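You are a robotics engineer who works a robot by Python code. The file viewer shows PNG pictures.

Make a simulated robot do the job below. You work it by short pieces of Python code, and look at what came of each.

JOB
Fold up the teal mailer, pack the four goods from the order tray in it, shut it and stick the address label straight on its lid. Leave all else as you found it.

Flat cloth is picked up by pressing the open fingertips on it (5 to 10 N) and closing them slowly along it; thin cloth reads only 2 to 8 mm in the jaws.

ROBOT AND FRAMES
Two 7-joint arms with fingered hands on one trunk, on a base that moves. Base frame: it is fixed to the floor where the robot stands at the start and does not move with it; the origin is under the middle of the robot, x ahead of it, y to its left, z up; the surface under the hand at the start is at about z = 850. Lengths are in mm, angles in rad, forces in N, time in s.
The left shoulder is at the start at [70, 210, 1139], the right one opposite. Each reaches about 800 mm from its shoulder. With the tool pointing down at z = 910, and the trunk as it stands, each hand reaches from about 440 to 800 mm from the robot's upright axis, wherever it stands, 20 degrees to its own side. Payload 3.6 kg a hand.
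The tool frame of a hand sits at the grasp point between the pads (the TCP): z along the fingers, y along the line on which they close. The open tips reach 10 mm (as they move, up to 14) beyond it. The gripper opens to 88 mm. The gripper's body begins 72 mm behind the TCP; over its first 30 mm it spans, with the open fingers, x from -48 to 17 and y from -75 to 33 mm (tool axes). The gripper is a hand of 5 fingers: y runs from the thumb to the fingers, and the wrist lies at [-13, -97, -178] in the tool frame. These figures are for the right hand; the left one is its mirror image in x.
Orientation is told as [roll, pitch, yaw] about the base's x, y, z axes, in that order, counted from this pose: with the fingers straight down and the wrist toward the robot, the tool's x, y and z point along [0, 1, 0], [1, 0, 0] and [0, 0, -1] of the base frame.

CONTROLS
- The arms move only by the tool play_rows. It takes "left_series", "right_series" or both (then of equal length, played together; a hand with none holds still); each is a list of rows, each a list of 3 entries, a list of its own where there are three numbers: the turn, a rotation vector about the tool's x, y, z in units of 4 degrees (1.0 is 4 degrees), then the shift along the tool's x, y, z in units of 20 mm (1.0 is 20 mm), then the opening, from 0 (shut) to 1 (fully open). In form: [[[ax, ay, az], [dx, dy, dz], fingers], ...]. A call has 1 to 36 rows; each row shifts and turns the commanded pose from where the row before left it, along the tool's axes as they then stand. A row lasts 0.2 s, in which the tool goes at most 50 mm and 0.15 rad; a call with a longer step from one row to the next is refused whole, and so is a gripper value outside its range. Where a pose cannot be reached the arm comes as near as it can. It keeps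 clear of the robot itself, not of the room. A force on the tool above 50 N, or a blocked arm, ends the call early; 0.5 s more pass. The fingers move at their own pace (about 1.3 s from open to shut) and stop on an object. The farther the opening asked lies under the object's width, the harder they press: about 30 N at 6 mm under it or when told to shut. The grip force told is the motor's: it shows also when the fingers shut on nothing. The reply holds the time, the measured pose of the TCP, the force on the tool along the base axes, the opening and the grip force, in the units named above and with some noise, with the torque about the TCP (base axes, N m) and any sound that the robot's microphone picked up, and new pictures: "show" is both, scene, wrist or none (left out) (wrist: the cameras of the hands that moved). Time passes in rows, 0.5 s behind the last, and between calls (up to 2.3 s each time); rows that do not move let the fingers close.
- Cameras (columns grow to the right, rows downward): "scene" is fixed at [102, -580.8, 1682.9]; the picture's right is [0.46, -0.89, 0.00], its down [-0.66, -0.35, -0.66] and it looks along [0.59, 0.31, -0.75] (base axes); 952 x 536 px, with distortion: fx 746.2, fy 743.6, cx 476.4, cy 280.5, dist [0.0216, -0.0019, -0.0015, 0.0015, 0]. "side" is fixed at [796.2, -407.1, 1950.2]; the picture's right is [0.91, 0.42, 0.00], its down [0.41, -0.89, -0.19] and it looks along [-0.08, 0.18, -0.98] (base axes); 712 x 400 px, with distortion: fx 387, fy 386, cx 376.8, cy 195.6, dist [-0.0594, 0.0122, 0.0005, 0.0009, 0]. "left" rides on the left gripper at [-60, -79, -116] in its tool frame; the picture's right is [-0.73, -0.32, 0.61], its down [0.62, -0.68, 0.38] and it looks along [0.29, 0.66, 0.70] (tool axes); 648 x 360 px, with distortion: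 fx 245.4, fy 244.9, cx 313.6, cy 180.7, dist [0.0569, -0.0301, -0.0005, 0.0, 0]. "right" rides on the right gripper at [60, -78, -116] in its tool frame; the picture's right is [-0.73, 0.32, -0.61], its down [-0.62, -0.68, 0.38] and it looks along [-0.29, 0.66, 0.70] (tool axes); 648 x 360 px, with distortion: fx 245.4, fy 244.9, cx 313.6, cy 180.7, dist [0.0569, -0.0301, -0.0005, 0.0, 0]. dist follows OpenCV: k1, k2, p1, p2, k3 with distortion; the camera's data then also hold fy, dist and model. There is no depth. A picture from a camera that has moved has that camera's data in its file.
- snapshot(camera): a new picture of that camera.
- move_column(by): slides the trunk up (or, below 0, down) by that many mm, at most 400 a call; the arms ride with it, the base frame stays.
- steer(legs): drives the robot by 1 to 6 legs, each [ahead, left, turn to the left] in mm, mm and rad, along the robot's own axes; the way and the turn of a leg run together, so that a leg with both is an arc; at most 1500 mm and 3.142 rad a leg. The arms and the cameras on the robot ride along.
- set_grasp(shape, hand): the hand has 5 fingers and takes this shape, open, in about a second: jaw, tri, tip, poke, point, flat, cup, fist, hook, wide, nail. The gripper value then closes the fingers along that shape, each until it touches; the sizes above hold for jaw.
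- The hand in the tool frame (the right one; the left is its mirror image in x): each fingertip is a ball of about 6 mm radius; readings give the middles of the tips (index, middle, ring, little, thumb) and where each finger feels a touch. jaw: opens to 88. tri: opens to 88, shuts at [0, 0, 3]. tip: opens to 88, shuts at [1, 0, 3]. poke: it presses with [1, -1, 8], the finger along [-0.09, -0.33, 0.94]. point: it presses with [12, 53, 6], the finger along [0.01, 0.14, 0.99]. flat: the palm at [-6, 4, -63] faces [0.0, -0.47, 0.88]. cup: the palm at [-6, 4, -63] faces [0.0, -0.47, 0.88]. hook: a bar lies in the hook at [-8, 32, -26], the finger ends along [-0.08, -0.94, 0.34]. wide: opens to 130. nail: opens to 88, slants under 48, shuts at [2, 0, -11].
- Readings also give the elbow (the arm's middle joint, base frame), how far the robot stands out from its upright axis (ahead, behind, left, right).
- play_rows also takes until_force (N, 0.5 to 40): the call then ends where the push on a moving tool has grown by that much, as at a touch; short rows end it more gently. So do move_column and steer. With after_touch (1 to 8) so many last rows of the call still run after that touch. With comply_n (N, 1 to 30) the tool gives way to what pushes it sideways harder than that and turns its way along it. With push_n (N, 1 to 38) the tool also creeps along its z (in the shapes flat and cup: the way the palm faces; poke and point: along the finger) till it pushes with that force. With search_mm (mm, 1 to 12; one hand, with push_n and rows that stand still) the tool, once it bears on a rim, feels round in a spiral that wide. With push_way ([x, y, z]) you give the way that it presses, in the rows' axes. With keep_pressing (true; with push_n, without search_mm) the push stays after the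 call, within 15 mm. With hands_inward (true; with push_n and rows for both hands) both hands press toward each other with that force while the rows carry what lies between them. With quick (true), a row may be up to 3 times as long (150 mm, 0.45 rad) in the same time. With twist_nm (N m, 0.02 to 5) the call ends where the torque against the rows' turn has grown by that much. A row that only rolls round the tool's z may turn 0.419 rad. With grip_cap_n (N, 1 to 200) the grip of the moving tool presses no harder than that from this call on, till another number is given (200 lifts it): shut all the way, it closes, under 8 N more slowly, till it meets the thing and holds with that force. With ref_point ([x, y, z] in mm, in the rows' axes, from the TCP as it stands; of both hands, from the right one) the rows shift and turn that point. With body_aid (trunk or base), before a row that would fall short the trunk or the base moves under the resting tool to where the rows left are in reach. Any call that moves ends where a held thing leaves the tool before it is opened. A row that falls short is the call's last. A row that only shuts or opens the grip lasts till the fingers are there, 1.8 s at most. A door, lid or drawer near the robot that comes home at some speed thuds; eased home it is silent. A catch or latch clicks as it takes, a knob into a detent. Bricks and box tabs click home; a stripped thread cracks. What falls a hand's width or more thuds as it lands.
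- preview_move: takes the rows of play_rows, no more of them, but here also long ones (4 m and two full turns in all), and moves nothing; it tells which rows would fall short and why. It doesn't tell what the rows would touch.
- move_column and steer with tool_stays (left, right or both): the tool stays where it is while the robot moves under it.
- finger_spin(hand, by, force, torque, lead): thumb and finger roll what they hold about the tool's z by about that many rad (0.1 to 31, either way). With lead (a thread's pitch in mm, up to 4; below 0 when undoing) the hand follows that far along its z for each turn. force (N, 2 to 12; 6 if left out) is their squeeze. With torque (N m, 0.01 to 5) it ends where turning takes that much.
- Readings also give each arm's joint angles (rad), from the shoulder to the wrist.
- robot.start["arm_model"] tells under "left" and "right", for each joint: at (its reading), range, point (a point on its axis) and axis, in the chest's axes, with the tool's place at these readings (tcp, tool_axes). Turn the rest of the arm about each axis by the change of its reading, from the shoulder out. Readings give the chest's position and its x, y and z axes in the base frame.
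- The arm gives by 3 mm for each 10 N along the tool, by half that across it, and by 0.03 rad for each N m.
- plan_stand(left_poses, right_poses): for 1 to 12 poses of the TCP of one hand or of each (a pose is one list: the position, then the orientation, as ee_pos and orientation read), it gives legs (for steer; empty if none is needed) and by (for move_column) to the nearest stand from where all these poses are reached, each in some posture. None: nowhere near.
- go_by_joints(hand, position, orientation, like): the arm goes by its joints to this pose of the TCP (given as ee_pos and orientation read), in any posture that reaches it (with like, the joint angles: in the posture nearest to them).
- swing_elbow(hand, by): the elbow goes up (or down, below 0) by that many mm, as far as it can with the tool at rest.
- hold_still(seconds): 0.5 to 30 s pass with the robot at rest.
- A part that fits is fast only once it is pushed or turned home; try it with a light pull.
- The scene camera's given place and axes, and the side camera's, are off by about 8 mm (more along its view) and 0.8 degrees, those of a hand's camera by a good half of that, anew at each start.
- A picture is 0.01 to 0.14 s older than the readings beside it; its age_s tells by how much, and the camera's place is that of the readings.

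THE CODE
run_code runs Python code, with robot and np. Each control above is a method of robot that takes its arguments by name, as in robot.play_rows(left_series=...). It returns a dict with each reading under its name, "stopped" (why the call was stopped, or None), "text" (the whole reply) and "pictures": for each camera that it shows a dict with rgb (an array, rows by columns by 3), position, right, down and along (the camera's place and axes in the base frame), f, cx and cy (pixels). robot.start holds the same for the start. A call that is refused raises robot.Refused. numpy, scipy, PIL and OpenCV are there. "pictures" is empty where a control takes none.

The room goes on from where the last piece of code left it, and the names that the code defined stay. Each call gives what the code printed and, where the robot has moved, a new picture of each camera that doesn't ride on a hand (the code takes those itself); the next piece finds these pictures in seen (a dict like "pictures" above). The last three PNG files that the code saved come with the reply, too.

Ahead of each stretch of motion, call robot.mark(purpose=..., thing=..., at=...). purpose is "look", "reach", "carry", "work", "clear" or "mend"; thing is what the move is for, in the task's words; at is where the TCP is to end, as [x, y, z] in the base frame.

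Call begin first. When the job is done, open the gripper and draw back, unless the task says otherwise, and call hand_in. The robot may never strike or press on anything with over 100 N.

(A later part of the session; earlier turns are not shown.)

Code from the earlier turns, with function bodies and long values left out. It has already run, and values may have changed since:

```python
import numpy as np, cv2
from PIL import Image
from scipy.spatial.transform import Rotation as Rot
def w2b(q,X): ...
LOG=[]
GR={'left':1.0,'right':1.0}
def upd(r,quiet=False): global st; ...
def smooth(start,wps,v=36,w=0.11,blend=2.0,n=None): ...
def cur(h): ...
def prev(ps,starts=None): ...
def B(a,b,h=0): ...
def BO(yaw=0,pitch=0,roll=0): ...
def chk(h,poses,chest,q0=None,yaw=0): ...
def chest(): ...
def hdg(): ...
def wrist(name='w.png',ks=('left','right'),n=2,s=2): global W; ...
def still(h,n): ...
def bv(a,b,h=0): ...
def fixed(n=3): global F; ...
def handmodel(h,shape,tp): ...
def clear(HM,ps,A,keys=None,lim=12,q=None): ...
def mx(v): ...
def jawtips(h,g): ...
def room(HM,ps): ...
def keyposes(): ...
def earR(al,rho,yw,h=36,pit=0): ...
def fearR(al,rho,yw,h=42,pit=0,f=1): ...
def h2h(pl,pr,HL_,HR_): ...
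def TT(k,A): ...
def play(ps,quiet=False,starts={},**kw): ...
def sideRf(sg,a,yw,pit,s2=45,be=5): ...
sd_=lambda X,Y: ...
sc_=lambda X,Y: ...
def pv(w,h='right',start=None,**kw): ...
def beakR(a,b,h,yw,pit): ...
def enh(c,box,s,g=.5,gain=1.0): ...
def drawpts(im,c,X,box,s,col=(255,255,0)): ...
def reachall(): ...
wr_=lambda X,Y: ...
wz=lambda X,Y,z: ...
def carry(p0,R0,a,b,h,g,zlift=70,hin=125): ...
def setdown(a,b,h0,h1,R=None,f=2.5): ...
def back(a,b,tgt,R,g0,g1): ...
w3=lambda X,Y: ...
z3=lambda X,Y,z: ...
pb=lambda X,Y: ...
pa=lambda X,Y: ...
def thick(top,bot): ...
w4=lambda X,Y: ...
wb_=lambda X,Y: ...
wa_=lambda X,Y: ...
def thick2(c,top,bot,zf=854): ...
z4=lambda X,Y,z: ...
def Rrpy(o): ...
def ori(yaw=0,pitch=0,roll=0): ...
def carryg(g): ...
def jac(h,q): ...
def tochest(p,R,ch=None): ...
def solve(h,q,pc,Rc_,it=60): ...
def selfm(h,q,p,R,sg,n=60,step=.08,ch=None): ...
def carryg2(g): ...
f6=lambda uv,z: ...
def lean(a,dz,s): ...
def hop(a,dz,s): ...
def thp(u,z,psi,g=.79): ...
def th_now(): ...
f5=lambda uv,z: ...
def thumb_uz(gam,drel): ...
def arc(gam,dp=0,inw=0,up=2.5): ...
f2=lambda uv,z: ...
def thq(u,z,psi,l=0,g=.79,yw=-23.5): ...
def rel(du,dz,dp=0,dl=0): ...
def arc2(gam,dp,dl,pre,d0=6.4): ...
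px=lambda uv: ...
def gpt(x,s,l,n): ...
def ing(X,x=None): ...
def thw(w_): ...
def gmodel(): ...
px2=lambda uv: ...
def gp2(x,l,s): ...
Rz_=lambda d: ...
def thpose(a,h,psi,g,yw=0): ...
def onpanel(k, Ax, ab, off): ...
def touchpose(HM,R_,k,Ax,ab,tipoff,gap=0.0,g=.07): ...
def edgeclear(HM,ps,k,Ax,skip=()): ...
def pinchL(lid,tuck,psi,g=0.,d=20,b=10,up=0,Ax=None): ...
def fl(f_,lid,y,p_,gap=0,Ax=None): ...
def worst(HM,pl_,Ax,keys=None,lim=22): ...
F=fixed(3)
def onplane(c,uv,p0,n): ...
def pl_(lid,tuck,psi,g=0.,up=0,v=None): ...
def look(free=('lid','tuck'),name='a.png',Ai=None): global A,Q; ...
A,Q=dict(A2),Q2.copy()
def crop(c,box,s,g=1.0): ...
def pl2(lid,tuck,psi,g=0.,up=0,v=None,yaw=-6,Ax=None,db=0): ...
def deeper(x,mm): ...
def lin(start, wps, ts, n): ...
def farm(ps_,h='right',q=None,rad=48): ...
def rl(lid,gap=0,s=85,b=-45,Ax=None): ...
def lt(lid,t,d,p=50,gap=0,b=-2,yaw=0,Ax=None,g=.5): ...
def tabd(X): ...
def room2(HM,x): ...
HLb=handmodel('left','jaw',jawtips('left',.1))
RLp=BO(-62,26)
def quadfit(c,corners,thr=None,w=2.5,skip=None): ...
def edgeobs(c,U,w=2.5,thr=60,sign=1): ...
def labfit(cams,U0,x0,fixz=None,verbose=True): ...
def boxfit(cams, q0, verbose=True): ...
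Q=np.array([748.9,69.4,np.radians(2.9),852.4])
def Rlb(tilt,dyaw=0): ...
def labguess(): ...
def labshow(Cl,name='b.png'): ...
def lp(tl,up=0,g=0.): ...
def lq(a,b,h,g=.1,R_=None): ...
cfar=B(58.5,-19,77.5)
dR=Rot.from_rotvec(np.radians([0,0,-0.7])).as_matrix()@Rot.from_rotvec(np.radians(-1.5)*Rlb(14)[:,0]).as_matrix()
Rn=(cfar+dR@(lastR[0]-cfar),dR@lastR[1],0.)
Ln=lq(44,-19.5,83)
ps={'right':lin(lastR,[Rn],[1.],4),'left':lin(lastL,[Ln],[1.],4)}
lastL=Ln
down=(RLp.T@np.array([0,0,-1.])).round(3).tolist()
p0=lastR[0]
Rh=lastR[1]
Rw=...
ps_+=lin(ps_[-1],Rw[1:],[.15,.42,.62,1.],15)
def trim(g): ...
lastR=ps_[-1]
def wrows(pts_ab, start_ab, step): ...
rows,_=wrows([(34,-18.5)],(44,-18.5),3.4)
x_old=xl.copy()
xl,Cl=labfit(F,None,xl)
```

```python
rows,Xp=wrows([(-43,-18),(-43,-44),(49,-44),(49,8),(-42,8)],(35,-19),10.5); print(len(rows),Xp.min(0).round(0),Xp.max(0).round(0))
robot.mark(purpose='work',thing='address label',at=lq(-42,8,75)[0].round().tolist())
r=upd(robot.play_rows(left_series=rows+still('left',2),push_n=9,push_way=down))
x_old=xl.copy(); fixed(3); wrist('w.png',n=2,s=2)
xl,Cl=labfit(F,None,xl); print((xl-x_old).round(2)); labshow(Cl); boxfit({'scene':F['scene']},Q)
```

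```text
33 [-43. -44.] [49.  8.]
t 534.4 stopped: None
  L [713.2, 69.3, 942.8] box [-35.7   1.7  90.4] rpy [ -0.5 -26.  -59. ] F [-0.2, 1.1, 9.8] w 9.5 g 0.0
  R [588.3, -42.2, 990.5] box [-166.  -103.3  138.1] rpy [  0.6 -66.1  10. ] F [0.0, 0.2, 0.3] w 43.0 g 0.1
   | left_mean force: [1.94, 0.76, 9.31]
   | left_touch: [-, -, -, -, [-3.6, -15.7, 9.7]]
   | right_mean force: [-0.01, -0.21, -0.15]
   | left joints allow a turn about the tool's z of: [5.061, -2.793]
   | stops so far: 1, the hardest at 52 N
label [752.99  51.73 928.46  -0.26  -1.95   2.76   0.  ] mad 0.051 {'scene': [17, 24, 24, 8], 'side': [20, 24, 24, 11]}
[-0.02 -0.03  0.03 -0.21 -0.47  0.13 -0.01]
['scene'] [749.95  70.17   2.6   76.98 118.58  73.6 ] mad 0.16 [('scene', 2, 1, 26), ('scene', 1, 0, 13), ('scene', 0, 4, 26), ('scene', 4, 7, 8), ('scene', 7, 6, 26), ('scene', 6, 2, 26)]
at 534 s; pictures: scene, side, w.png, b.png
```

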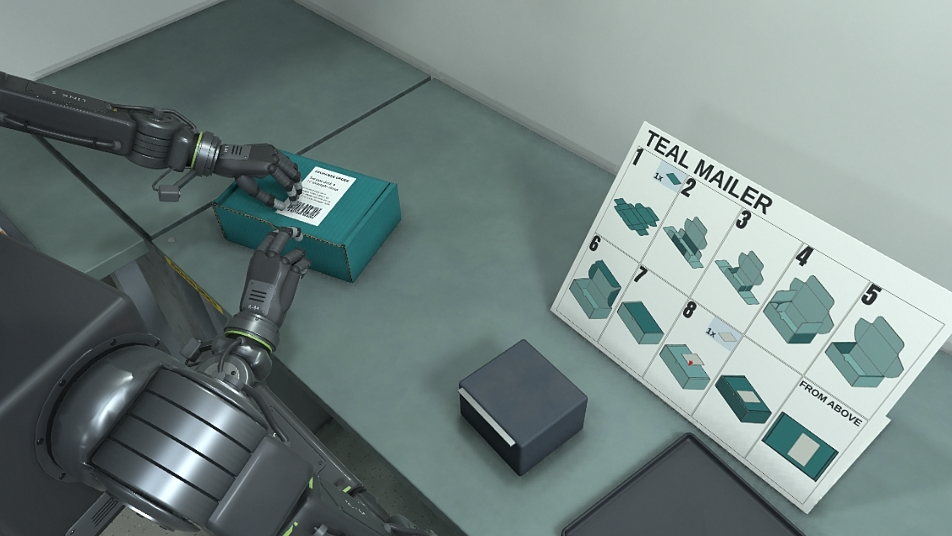

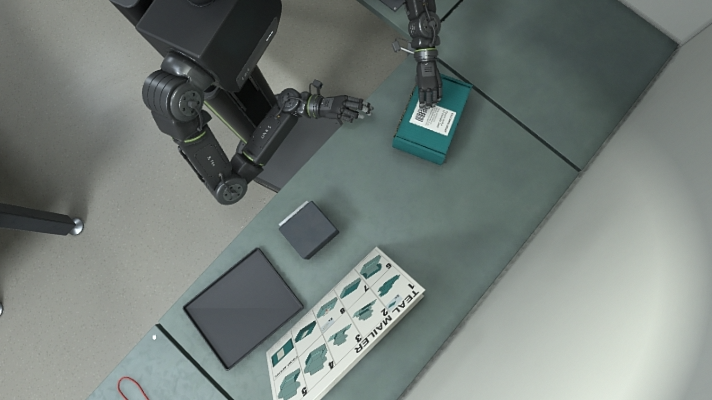

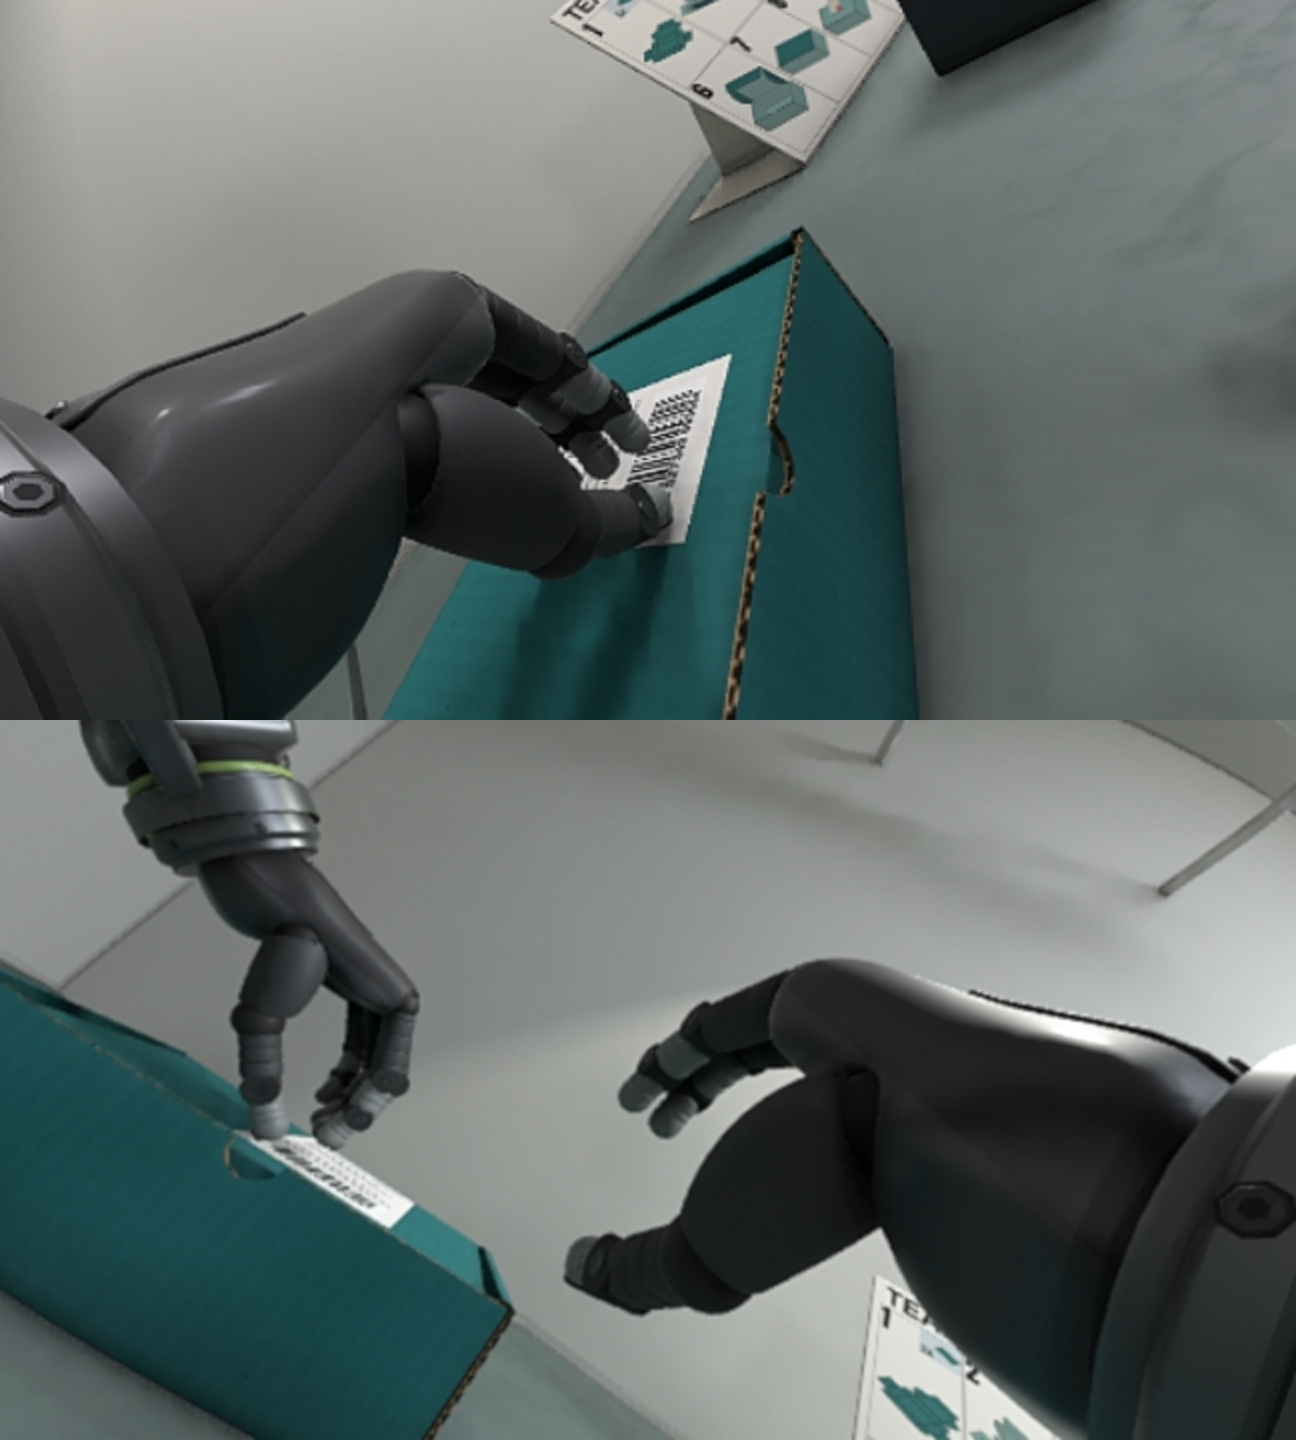

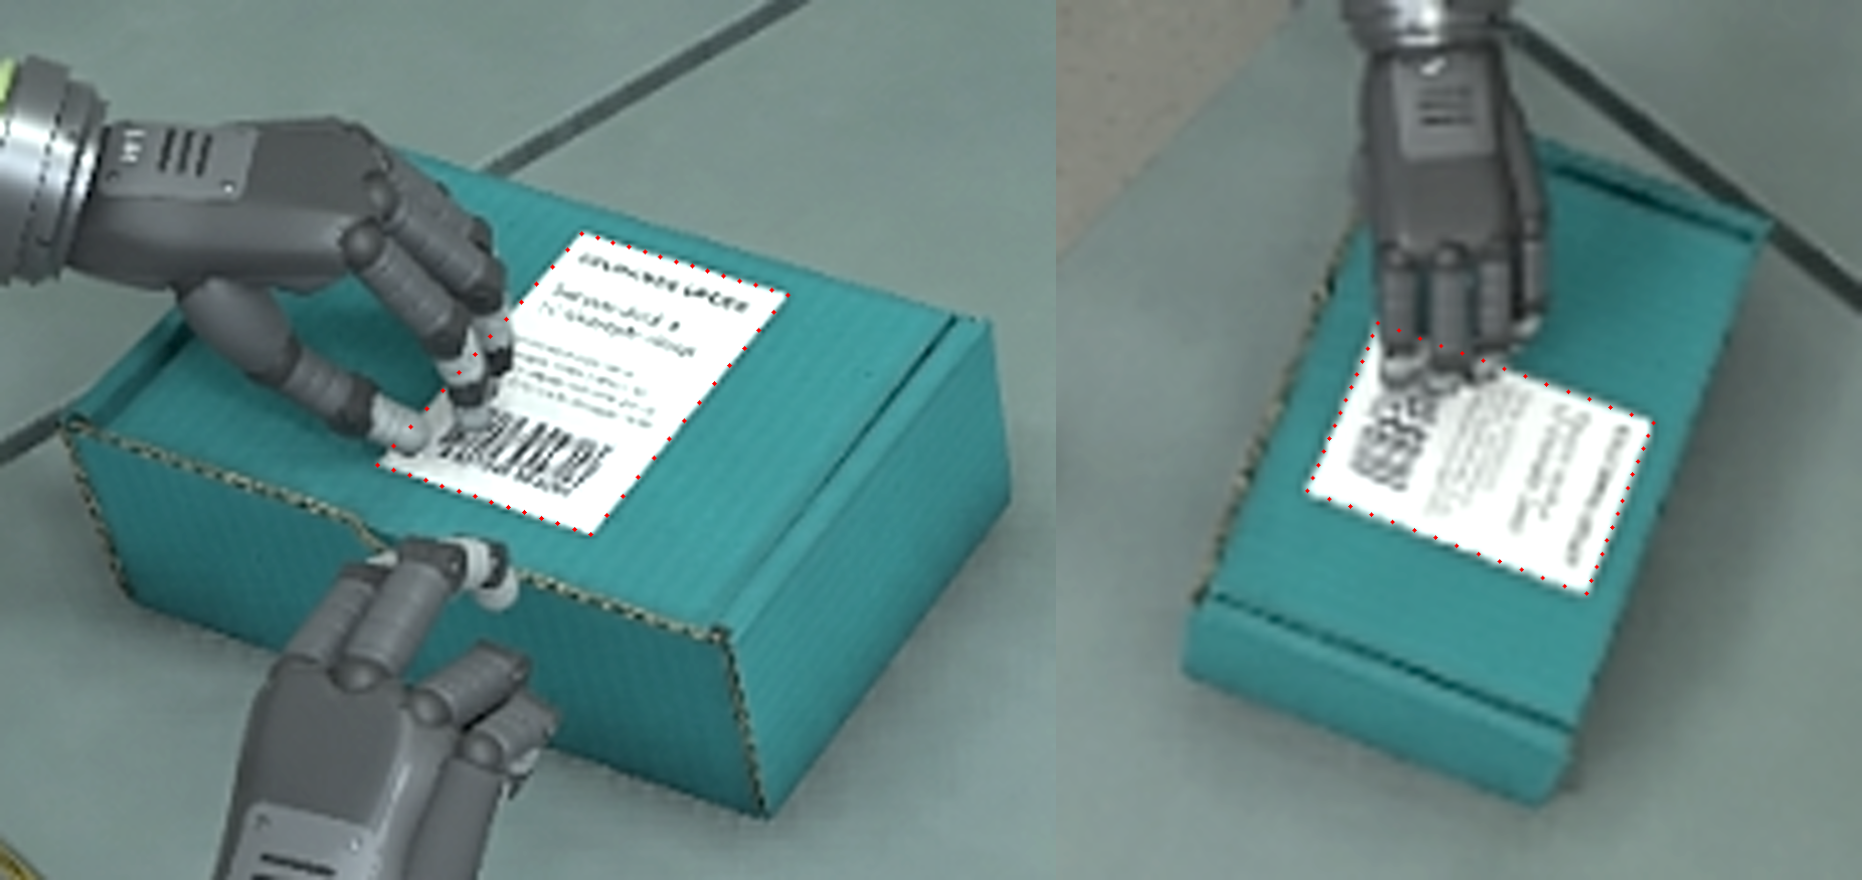

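```python
rows,Xp=wrows([(3,-18)],(-42,8),9)
robot.mark(purpose='work',thing='address label',at=lq(3,-18,76)[0].round().tolist())
r=upd(robot.play_rows(left_series=rows+still('left',6),push_n=16,push_way=down))
x_old=xl.copy(); fixed(2)
xl,Cl=labfit(F,None,xl); print((xl-x_old).round(2))
sL=(cur('left')[0]-[0,0,4],RLp,.1)
Lw=[(sL[0]+[0,4,32],RLp,.1,12),(B(-35,110,175),BO(-48,36),.7),(B(-75,190,185),BO(-36,44),1.)]
Rw=[(lastR[0]+[-15,-45,5],lastR[1],1.)]
pL_=smooth(sL,Lw,v=30,w=.09); pR_=smooth(lastR,Rw,n=len(pL_))
ps={'left':pL_,'right':pR_}
r=prev(ps,{'left':sL,'right':lastR})
for x in pL_[::2]:
    HMx=handmodel('left','jaw',jawtips('left',x[2])); print(w2b(Q,x[0]).round(0),round(x[2],2),clear(HMx,x,A,lim=40))
print(room2(trim(1.),pR_[-1]),clear(trim(1.),pR_[-1],A,lim=90),chk('left',pL_[::3],chest(),yaw=hdg()))
```

```text
t 537.4 stopped: None
  L [756.0, 47.5, 940.9] box [  6.  -22.2  88.5] rpy [ -0.5 -25.9 -59.1] F [-5.2, 0.6, 17.0] w 10.5 g 0.1
  R [586.1, -43.4, 991.2] box [-168.3 -104.4  138.8] rpy [  0.6 -66.3  10. ] F [-0.4, -0.3, 0.7] w 43.0 g 0.1
   | left_mean force: [-4.9, 1.83, 15.54]
   | left_touch: [-, -, -, -, [-4.1, -9.6, 9.0]]
   | right_mean force: [-0.05, -0.17, 0.02]
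   | left joints allow a turn about the tool's z of: [5.061, -3.665]
   | heard: click, click
   | stops so far: 1, the hardest at 52 N
label [868.41  55.6  925.24  -1.28   3.78   1.55   0.  ] mad 0.134 {'scene': [8, 0, 0, 0], 'side': [2, 0, 0, 0]}
[115.42   3.87  -3.22  -1.02   5.74  -1.21  -0.  ]
preview: every row is in reach
left fingertips at the last pose, as now bent (base frame): [[672.0, 244.0, 1038.0], [680.0, 256.0, 1038.0], [686.0, 269.0, 1041.0], [688.0, 283.0, 1049.0], [663.0, 255.0, 1026.0]]
right fingertips at the last pose, as now bent (base frame): [[586.0, -79.0, 1019.0], [588.0, -93.0, 1019.0], [533.0, -117.0, 1007.0], [529.0, -127.0, 1009.0], [564.0, -90.0, 967.0]]
[  6. -22.  88.] 0.1 {'back': ('little', 37.2), 'lid': ('thumb', 0.5)}
[  6. -19. 107.] 0.1 {'lid': ('thumb', 20.2)}
[ -4.  12. 130.] 0.24 {}
[-20.  63. 153.] 0.48 {}
[-38. 113. 174.] 0.71 {}
[-62. 164. 182.] 0.9 {}
[-75. 190. 185.] 1.0 {}
{'disp': ('flange', 178), 'label': ('wrist', 164), 'table': ('thumb', 90)} {} 0.48 0.46 0.54 0.50 0.43
at 537 s; pictures: scene, side
```

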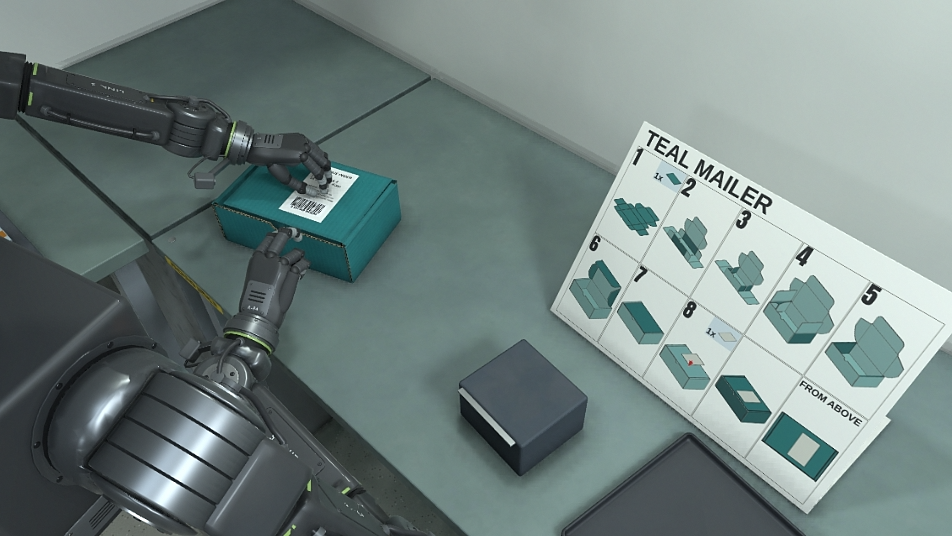

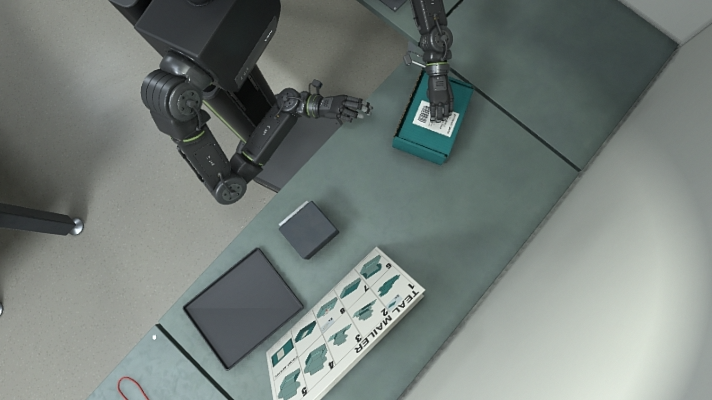

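```python
print([ (l['time_s'],l['heard']) for l in LOG if l.get('heard')])
fixed(5); wrist('w.png',n=3,s=2)
xl,Cl=labfit(F,None,x_old+[7,0,0,0,0,0,0]); print((xl-x_old).round(2)); labshow(Cl); boxfit({'scene':F['scene']},Q)
```

```text
[(190.6, 'click, click'), (537.4, 'click, click')]
label [761.7   52.19 928.09  -0.02  -1.87   2.68  -0.01] mad 0.050 {'scene': [24, 24, 17, 8], 'side': [24, 24, 22, 7]}
[ 8.71  0.46 -0.37  0.24  0.09 -0.08 -0.01]
['scene'] [749.93  68.81   3.27  78.39 116.82  79.76] mad 0.08 [('scene', 2, 1, 26), ('scene', 1, 0, 12), ('scene', 0, 4, 25), ('scene', 4, 7, 18), ('scene', 7, 6, 13), ('scene', 6, 2, 26)]
at 537 s; pictures: w.png, b.png
```

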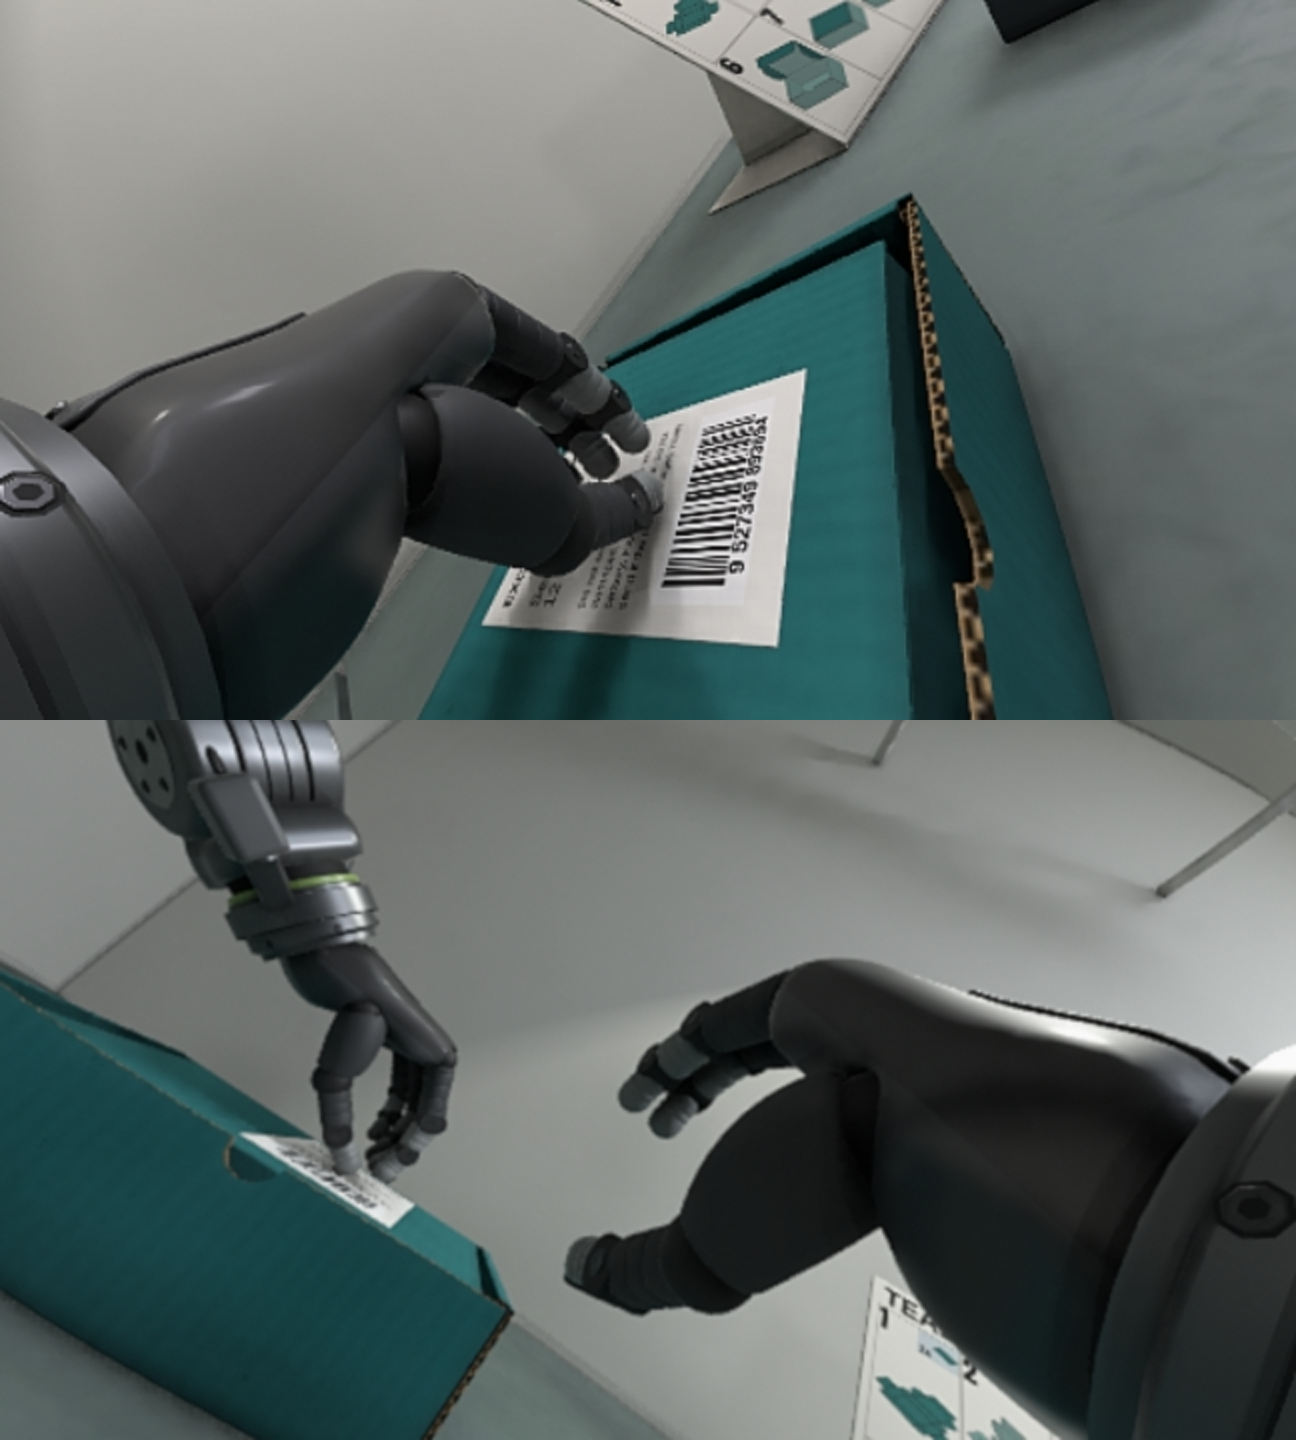

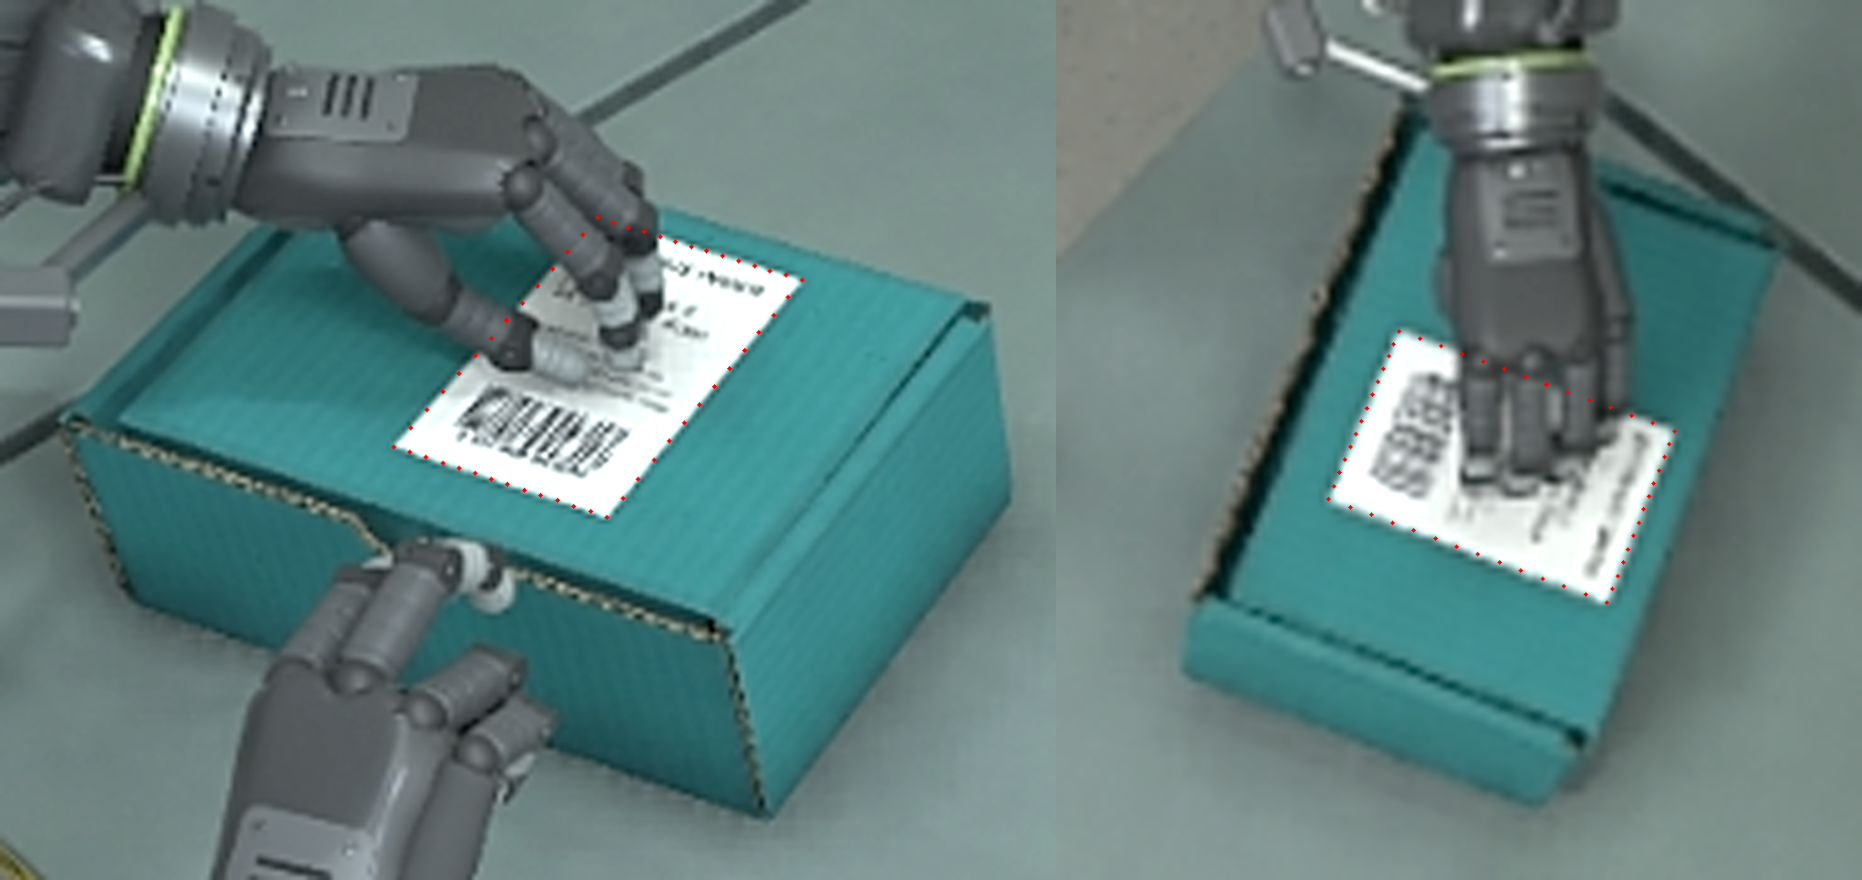

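```python
for i,l in enumerate(LOG):
    if 150<l['time_s']<215:
        print(i,l['time_s'],np.round(l['left_ee_pos']).tolist(),l['left_force'],l['left_shape'],np.round(l['right_ee_pos']).tolist(),l['right_force'],l['right_shape'],l.get('heard'),(l.get('stopped') or '')[:30])
print([ (l['time_s'],[t for t in l['text'].split('\n') if 'heard' in t]) for l in LOG if 'heard' in l.get('text','')])
```

```text
61 150.5 [620.0, 339.0, 842.0] [-0.5, 0.5, 0.6] flat [584.0, -66.0, 952.0] [0.1, 0.1, -0.1] nail None 
62 151.4 [620.0, 339.0, 841.0] [-1.0, -0.6, 0.7] flat [584.0, -66.0, 952.0] [-0.3, -0.1, 0.8] jaw None 
63 153.8 [620.0, 339.0, 841.0] [0.0, -0.3, -0.2] flat [595.0, -65.0, 899.0] [0.7, -0.1, -0.4] jaw None 
64 155.4 [620.0, 339.0, 841.0] [0.4, 0.6, 0.6] flat [595.0, -65.0, 899.0] [1.3, 0.6, -1.3] jaw None 
65 157.1 [620.0, 339.0, 841.0] [0.1, -0.1, -0.5] flat [615.0, -66.0, 941.0] [0.1, 1.2, 0.1] jaw None 
66 158.7 [624.0, 301.0, 841.0] [0.3, -1.3, 0.3] flat [615.0, -66.0, 940.0] [0.1, 0.5, -0.8] jaw None 
67 160.4 [624.0, 301.0, 842.0] [-0.4, 0.2, -0.4] flat [604.0, -66.0, 902.0] [-0.4, 0.8, -0.1] jaw None 
68 161.8 [624.0, 301.0, 842.0] [-0.3, 0.0, 0.4] flat [604.0, -65.0, 897.0] [-0.7, 0.2, 6.1] jaw None 
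69 163.4 [624.0, 301.0, 842.0] [-0.5, 0.5, -0.9] flat [608.0, -66.0, 898.0] [-1.0, -2.0, 6.6] jaw None 
70 167.3 [654.0, 156.0, 972.0] [0.6, 1.3, 0.6] flat [609.0, -68.0, 898.0] [-1.6, -2.0, 5.6] jaw None 
71 170.0 [635.0, 262.0, 947.0] [-0.8, 1.3, 0.0] flat [608.0, -65.0, 898.0] [0.0, 1.2, 7.0] jaw None 
72 170.9 [636.0, 262.0, 947.0] [-0.1, 0.4, 0.6] jaw [608.0, -65.0, 898.0] [-0.2, 1.9, 5.6] jaw None 
73 173.1 [695.0, 260.0, 947.0] [-0.7, 0.3, 0.5] jaw [608.0, -65.0, 898.0] [1.8, 2.0, 5.3] jaw None 
74 174.2 [696.0, 258.0, 946.0] [1.0, 0.0, -0.8] jaw [607.0, -67.0, 898.0] [-2.2, -2.4, 10.6] jaw None 
75 177.6 [684.0, 44.0, 916.0] [0.4, 1.5, 1.9] jaw [608.0, -67.0, 898.0] [-0.6, -2.4, 11.2] jaw None 
76 180.4 [683.0, 60.0, 890.0] [-0.5, -3.1, 0.7] jaw [609.0, -66.0, 896.0] [-1.1, -0.6, 10.5] jaw None 
77 184.4 [684.0, 62.0, 890.0] [0.1, -4.5, 5.0] jaw [609.0, -66.0, 896.0] [-0.3, 0.8, 11.3] jaw None 
78 188.3 [684.0, 65.0, 889.0] [1.5, 0.0, 2.8] jaw [608.0, -66.0, 896.0] [0.4, -0.9, 11.0] jaw None 
79 190.6 [698.0, 77.0, 957.0] [-0.3, -0.1, 0.1] jaw [609.0, -66.0, 896.0] [-1.4, -1.4, 11.3] jaw click, click 
80 194.7 [733.0, 28.0, 975.0] [-1.2, 3.8, -3.4] jaw [609.0, -66.0, 895.0] [2.0, -2.6, 11.0] jaw None 
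81 198.0 [790.0, 194.0, 1002.0] [0.7, 0.1, 0.5] jaw [621.0, 65.0, 897.0] [0.9, -1.8, 2.4] jaw None 
82 199.1 [788.0, 195.0, 1002.0] [-0.6, 0.3, 0.4] jaw [621.0, 66.0, 894.0] [-1.5, -2.8, 16.5] jaw None 
83 201.1 [775.0, 121.0, 996.0] [-1.1, 2.4, 1.7] jaw [621.0, 66.0, 894.0] [-1.6, -4.2, 16.6] jaw None 
[(190.6, ['heard: click, click']), (537.4, ['heard: click, click'])]
at 537 s; pictures: none, as the robot has not moved
```

```python
for i,l in enumerate(LOG):
    if 200<l['time_s']<262:
        print(i,l['time_s'],np.round(l['left_ee_pos']).tolist(),l['left_force'],l['left_shape'],np.round(l['right_ee_pos']).tolist(),l['right_force'],l['right_shape'],l.get('heard'),(l.get('stopped') or '')[:30])
print(LOG[79]['text'])
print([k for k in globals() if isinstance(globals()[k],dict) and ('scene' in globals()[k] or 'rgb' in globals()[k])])
```

```text
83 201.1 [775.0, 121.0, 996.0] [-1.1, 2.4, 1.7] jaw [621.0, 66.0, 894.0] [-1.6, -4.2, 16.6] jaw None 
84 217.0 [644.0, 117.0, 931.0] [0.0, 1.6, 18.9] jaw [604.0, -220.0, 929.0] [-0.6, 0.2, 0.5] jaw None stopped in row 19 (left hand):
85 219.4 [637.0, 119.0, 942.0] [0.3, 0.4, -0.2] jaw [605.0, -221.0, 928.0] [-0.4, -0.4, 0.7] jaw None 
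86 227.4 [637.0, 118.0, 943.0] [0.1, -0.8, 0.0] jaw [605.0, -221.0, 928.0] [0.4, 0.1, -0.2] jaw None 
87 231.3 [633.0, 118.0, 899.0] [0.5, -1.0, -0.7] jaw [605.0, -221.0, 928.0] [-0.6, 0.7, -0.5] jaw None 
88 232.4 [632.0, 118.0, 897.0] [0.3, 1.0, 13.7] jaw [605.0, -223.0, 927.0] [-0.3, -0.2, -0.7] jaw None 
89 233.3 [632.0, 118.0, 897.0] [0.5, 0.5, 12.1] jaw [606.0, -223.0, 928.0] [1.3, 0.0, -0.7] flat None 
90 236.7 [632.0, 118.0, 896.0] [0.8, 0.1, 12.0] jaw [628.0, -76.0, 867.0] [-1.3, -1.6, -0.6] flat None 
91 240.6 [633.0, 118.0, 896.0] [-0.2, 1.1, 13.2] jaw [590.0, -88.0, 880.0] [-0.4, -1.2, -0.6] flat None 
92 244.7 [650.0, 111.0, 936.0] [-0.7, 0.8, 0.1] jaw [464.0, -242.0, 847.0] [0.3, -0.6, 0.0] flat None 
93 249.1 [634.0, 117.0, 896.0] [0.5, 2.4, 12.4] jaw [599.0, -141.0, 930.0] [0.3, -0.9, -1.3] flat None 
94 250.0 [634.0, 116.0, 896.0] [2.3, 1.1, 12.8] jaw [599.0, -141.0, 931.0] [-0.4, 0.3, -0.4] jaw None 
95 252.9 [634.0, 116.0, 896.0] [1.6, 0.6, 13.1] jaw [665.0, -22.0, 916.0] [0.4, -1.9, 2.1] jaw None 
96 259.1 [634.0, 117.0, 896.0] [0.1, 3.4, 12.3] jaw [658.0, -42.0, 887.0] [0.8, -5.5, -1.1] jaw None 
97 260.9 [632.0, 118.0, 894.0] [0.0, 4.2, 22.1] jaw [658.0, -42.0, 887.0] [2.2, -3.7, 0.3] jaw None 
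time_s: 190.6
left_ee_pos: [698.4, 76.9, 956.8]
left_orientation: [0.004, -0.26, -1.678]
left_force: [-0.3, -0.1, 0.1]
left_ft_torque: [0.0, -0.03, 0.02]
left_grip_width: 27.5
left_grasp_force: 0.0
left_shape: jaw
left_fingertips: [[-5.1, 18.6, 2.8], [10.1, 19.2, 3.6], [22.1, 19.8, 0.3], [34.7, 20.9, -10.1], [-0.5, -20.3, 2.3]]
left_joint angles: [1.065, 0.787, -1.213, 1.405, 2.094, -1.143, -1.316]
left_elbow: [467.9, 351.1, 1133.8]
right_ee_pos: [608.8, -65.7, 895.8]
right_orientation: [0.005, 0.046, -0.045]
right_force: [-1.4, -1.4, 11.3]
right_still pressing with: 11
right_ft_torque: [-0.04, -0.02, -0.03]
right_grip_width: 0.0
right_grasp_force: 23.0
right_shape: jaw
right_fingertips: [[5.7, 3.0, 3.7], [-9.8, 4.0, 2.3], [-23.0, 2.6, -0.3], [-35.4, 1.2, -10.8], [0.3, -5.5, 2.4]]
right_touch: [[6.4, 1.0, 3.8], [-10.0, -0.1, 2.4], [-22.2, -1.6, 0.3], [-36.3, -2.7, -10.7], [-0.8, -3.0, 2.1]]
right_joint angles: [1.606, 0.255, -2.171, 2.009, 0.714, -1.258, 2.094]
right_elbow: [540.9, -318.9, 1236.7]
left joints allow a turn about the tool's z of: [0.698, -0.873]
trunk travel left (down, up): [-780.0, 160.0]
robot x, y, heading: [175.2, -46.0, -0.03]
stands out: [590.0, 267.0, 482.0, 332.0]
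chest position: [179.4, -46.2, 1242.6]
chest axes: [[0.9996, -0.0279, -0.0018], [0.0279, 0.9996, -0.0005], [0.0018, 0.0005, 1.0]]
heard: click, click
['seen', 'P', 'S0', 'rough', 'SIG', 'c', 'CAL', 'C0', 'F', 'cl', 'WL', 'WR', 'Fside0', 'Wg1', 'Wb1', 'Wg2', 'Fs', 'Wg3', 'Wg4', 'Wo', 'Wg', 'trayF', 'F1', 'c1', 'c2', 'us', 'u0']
at 537 s; pictures: none, as the robot has not moved
```

```python
for i,l in enumerate(LOG):
    if 255<l['time_s']<300:
        print(i,l['time_s'],np.round(l['left_ee_pos']).tolist(),l['left_force'],l['left_shape'],np.round(l['right_ee_pos']).tolist(),l['right_force'],l['right_shape'],l.get('heard'),(l.get('stopped') or '')[:30])
for k in ['Fs','trayF','F1','Fside0','Wg1','Wb1','Wg2','Wg3','Wg4','Wo','Wg','WL','WR']:
    v=globals()[k]; print(k,list(v.keys())[:6], np.round(v['position']).tolist() if 'position' in v else '')
Image.fromarray(np.hstack([crop(F['scene'],(320,160,410,290),7,.7),cv2.resize(crop(F['side'],(385,120,465,172),14,.7),(1400,910))])).save('a.png')
```

```text
96 259.1 [634.0, 117.0, 896.0] [0.1, 3.4, 12.3] jaw [658.0, -42.0, 887.0] [0.8, -5.5, -1.1] jaw None 
97 260.9 [632.0, 118.0, 894.0] [0.0, 4.2, 22.1] jaw [658.0, -42.0, 887.0] [2.2, -3.7, 0.3] jaw None 
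98 266.3 [635.0, 116.0, 891.0] [4.6, 5.0, 20.1] jaw [707.0, -53.0, 990.0] [1.8, -9.5, -2.7] jaw None 
99 268.8 [635.0, 117.0, 890.0] [5.7, 2.6, 22.1] jaw [662.0, -112.0, 975.0] [0.4, 0.0, 0.5] jaw None 
100 270.9 [649.0, 117.0, 893.0] [1.6, 1.8, 18.0] jaw [662.0, -112.0, 975.0] [0.2, 0.5, -0.9] jaw None 
101 276.2 [640.0, 297.0, 1023.0] [0.0, -0.2, 0.5] jaw [491.0, -677.0, 935.0] [-1.3, -0.3, 0.4] jaw None 
102 277.7 [640.0, 297.0, 1023.0] [-0.5, 0.6, -0.1] jaw [488.0, -677.0, 864.0] [-0.2, 0.2, 2.3] jaw None 
103 279.0 [640.0, 297.0, 1023.0] [-1.4, -0.4, 0.3] jaw [487.0, -677.0, 864.0] [0.2, -0.3, 1.8] jaw None 
104 286.8 [640.0, 300.0, 1021.0] [-0.7, -0.1, -0.2] jaw [721.0, 108.0, 875.0] [-0.6, 0.0, -0.2] jaw None 
105 288.3 [640.0, 300.0, 1021.0] [0.4, 0.1, -0.2] jaw [722.0, 107.0, 863.0] [-1.0, 0.9, 0.3] jaw None stopped in row 5 (right hand):
106 295.4 [639.0, 298.0, 1021.0] [-0.2, 0.5, 0.5] jaw [401.0, -665.0, 928.0] [0.1, -0.7, -1.0] jaw None 
107 297.1 [639.0, 298.0, 1020.0] [0.1, 0.7, -0.1] jaw [402.0, -669.0, 872.0] [1.8, -0.1, 13.5] jaw None 
108 298.9 [638.0, 298.0, 1021.0] [1.1, 0.6, -1.0] jaw [400.0, -670.0, 872.0] [-4.2, 0.1, 11.4] jaw None 
Fs ['position', 'right', 'down', 'along', 'f', 'cx'] [795.0, -405.0, 1958.0]
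trayF ['scene', 'side'] 
F1 ['scene', 'side'] 
Fside0 ['position', 'right', 'down', 'along', 'f', 'cx'] [795.0, -405.0, 1958.0]
Wg1 ['position', 'right', 'down', 'along', 'f', 'cx'] [466.0, -580.0, 976.0]
Wb1 ['position', 'right', 'down', 'along', 'f', 'cx'] [646.0, 172.0, 977.0]
Wg2 ['position', 'right', 'down', 'along', 'f', 'cx'] [346.0, -582.0, 1040.0]
Wg3 ['position', 'right', 'down', 'along', 'f', 'cx'] [350.0, -584.0, 984.0]
Wg4 ['position', 'right', 'down', 'along', 'f', 'cx'] [347.0, -585.0, 1005.0]
Wo ['position', 'right', 'down', 'along', 'f', 'cx'] [372.0, -664.0, 1004.0]
Wg ['position', 'right', 'down', 'along', 'f', 'cx'] [486.0, -487.0, 986.0]
WL ['position', 'right', 'down', 'along', 'f', 'cx'] [552.0, 98.0, 1008.0]
WR ['position', 'right', 'down', 'along', 'f', 'cx'] [346.0, -582.0, 1040.0]
at 537 s; pictures: none, as the robot has not moved
```

```python
Fb={k:dict(v) for k,v in F.items()}; x_back=xl.copy()
rows,Xp=wrows([(-30,-18)],(0,-18),5)
robot.mark(purpose='mend',thing="mailer's lid",at=lq(-30,-18,75)[0].round().tolist())
r=upd(robot.play_rows(left_series=rows+still('left',2),push_n=15,push_way=down))
fixed(4); wrist('w.png',n=3,s=2)
from copy import deepcopy
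for d0 in (0,4,8):
    xx,CC=labfit(F,None,x_old+[d0,0,0,0,0,0,0])
    if abs(xx[0]-x_old[0]-d0)<2.5: xl,Cl=xx,CC
print((xl-x_old).round(2)); labshow(Cl); boxfit({'scene':F['scene']},Q)
```

```text
t 539.3 stopped: None
  L [731.7, 45.1, 939.9] box [-18.4 -23.4  87.5] rpy [  0.1 -26.1 -59. ] F [6.3, -0.1, 15.9] w 12.1 g 0.2
  R [587.8, -42.5, 991.4] box [-166.6 -103.6  139. ] rpy [  0.6 -66.1  10. ] F [0.2, 0.2, 0.8] w 43.0 g 0.1
   | left_mean force: [5.11, 0.33, 16.5]
   | left_touch: [-, -, -, -, [-2.2, -11.5, 9.0]]
   | right_mean force: [-0.09, 0.49, -0.2]
   | left joints allow a turn about the tool's z of: [5.061, -2.793]
   | stops so far: 1, the hardest at 52 N
label [752.99  51.75 928.4   -0.08  -2.03   2.67   0.  ] mad 0.050 {'scene': [24, 24, 23, 9], 'side': [24, 24, 24, 7]}
label [752.99  51.75 928.4   -0.08  -2.03   2.67   0.  ] mad 0.050 {'scene': [24, 24, 23, 9], 'side': [24, 24, 24, 7]}
code260:26: RuntimeWarning: invalid value encountered in divide
  a,b=U[i],U[(i+1)%4]; d=(b-a)/np.linalg.norm(b-a); res.append((ob[k][i]-a)@np.array([d[1],-d[0]]))
label [435.23  40.91 910.55  -0.59  -4.35   1.19  -0.  ] mad 0.000 {'scene': [0, 0, 0, 0], 'side': [0, 0, 0, 0]}
[-0.    0.02 -0.06  0.18 -0.07 -0.09  0.  ]
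['scene'] [750.11  70.54   2.26  76.88 119.01  74.13] mad 0.17 [('scene', 2, 1, 26), ('scene', 1, 0, 13), ('scene', 0, 4, 25), ('scene', 4, 7, 13), ('scene', 7, 6, 17), ('scene', 6, 2, 26)]
at 539 s; pictures: scene, side, w.png, b.png
```

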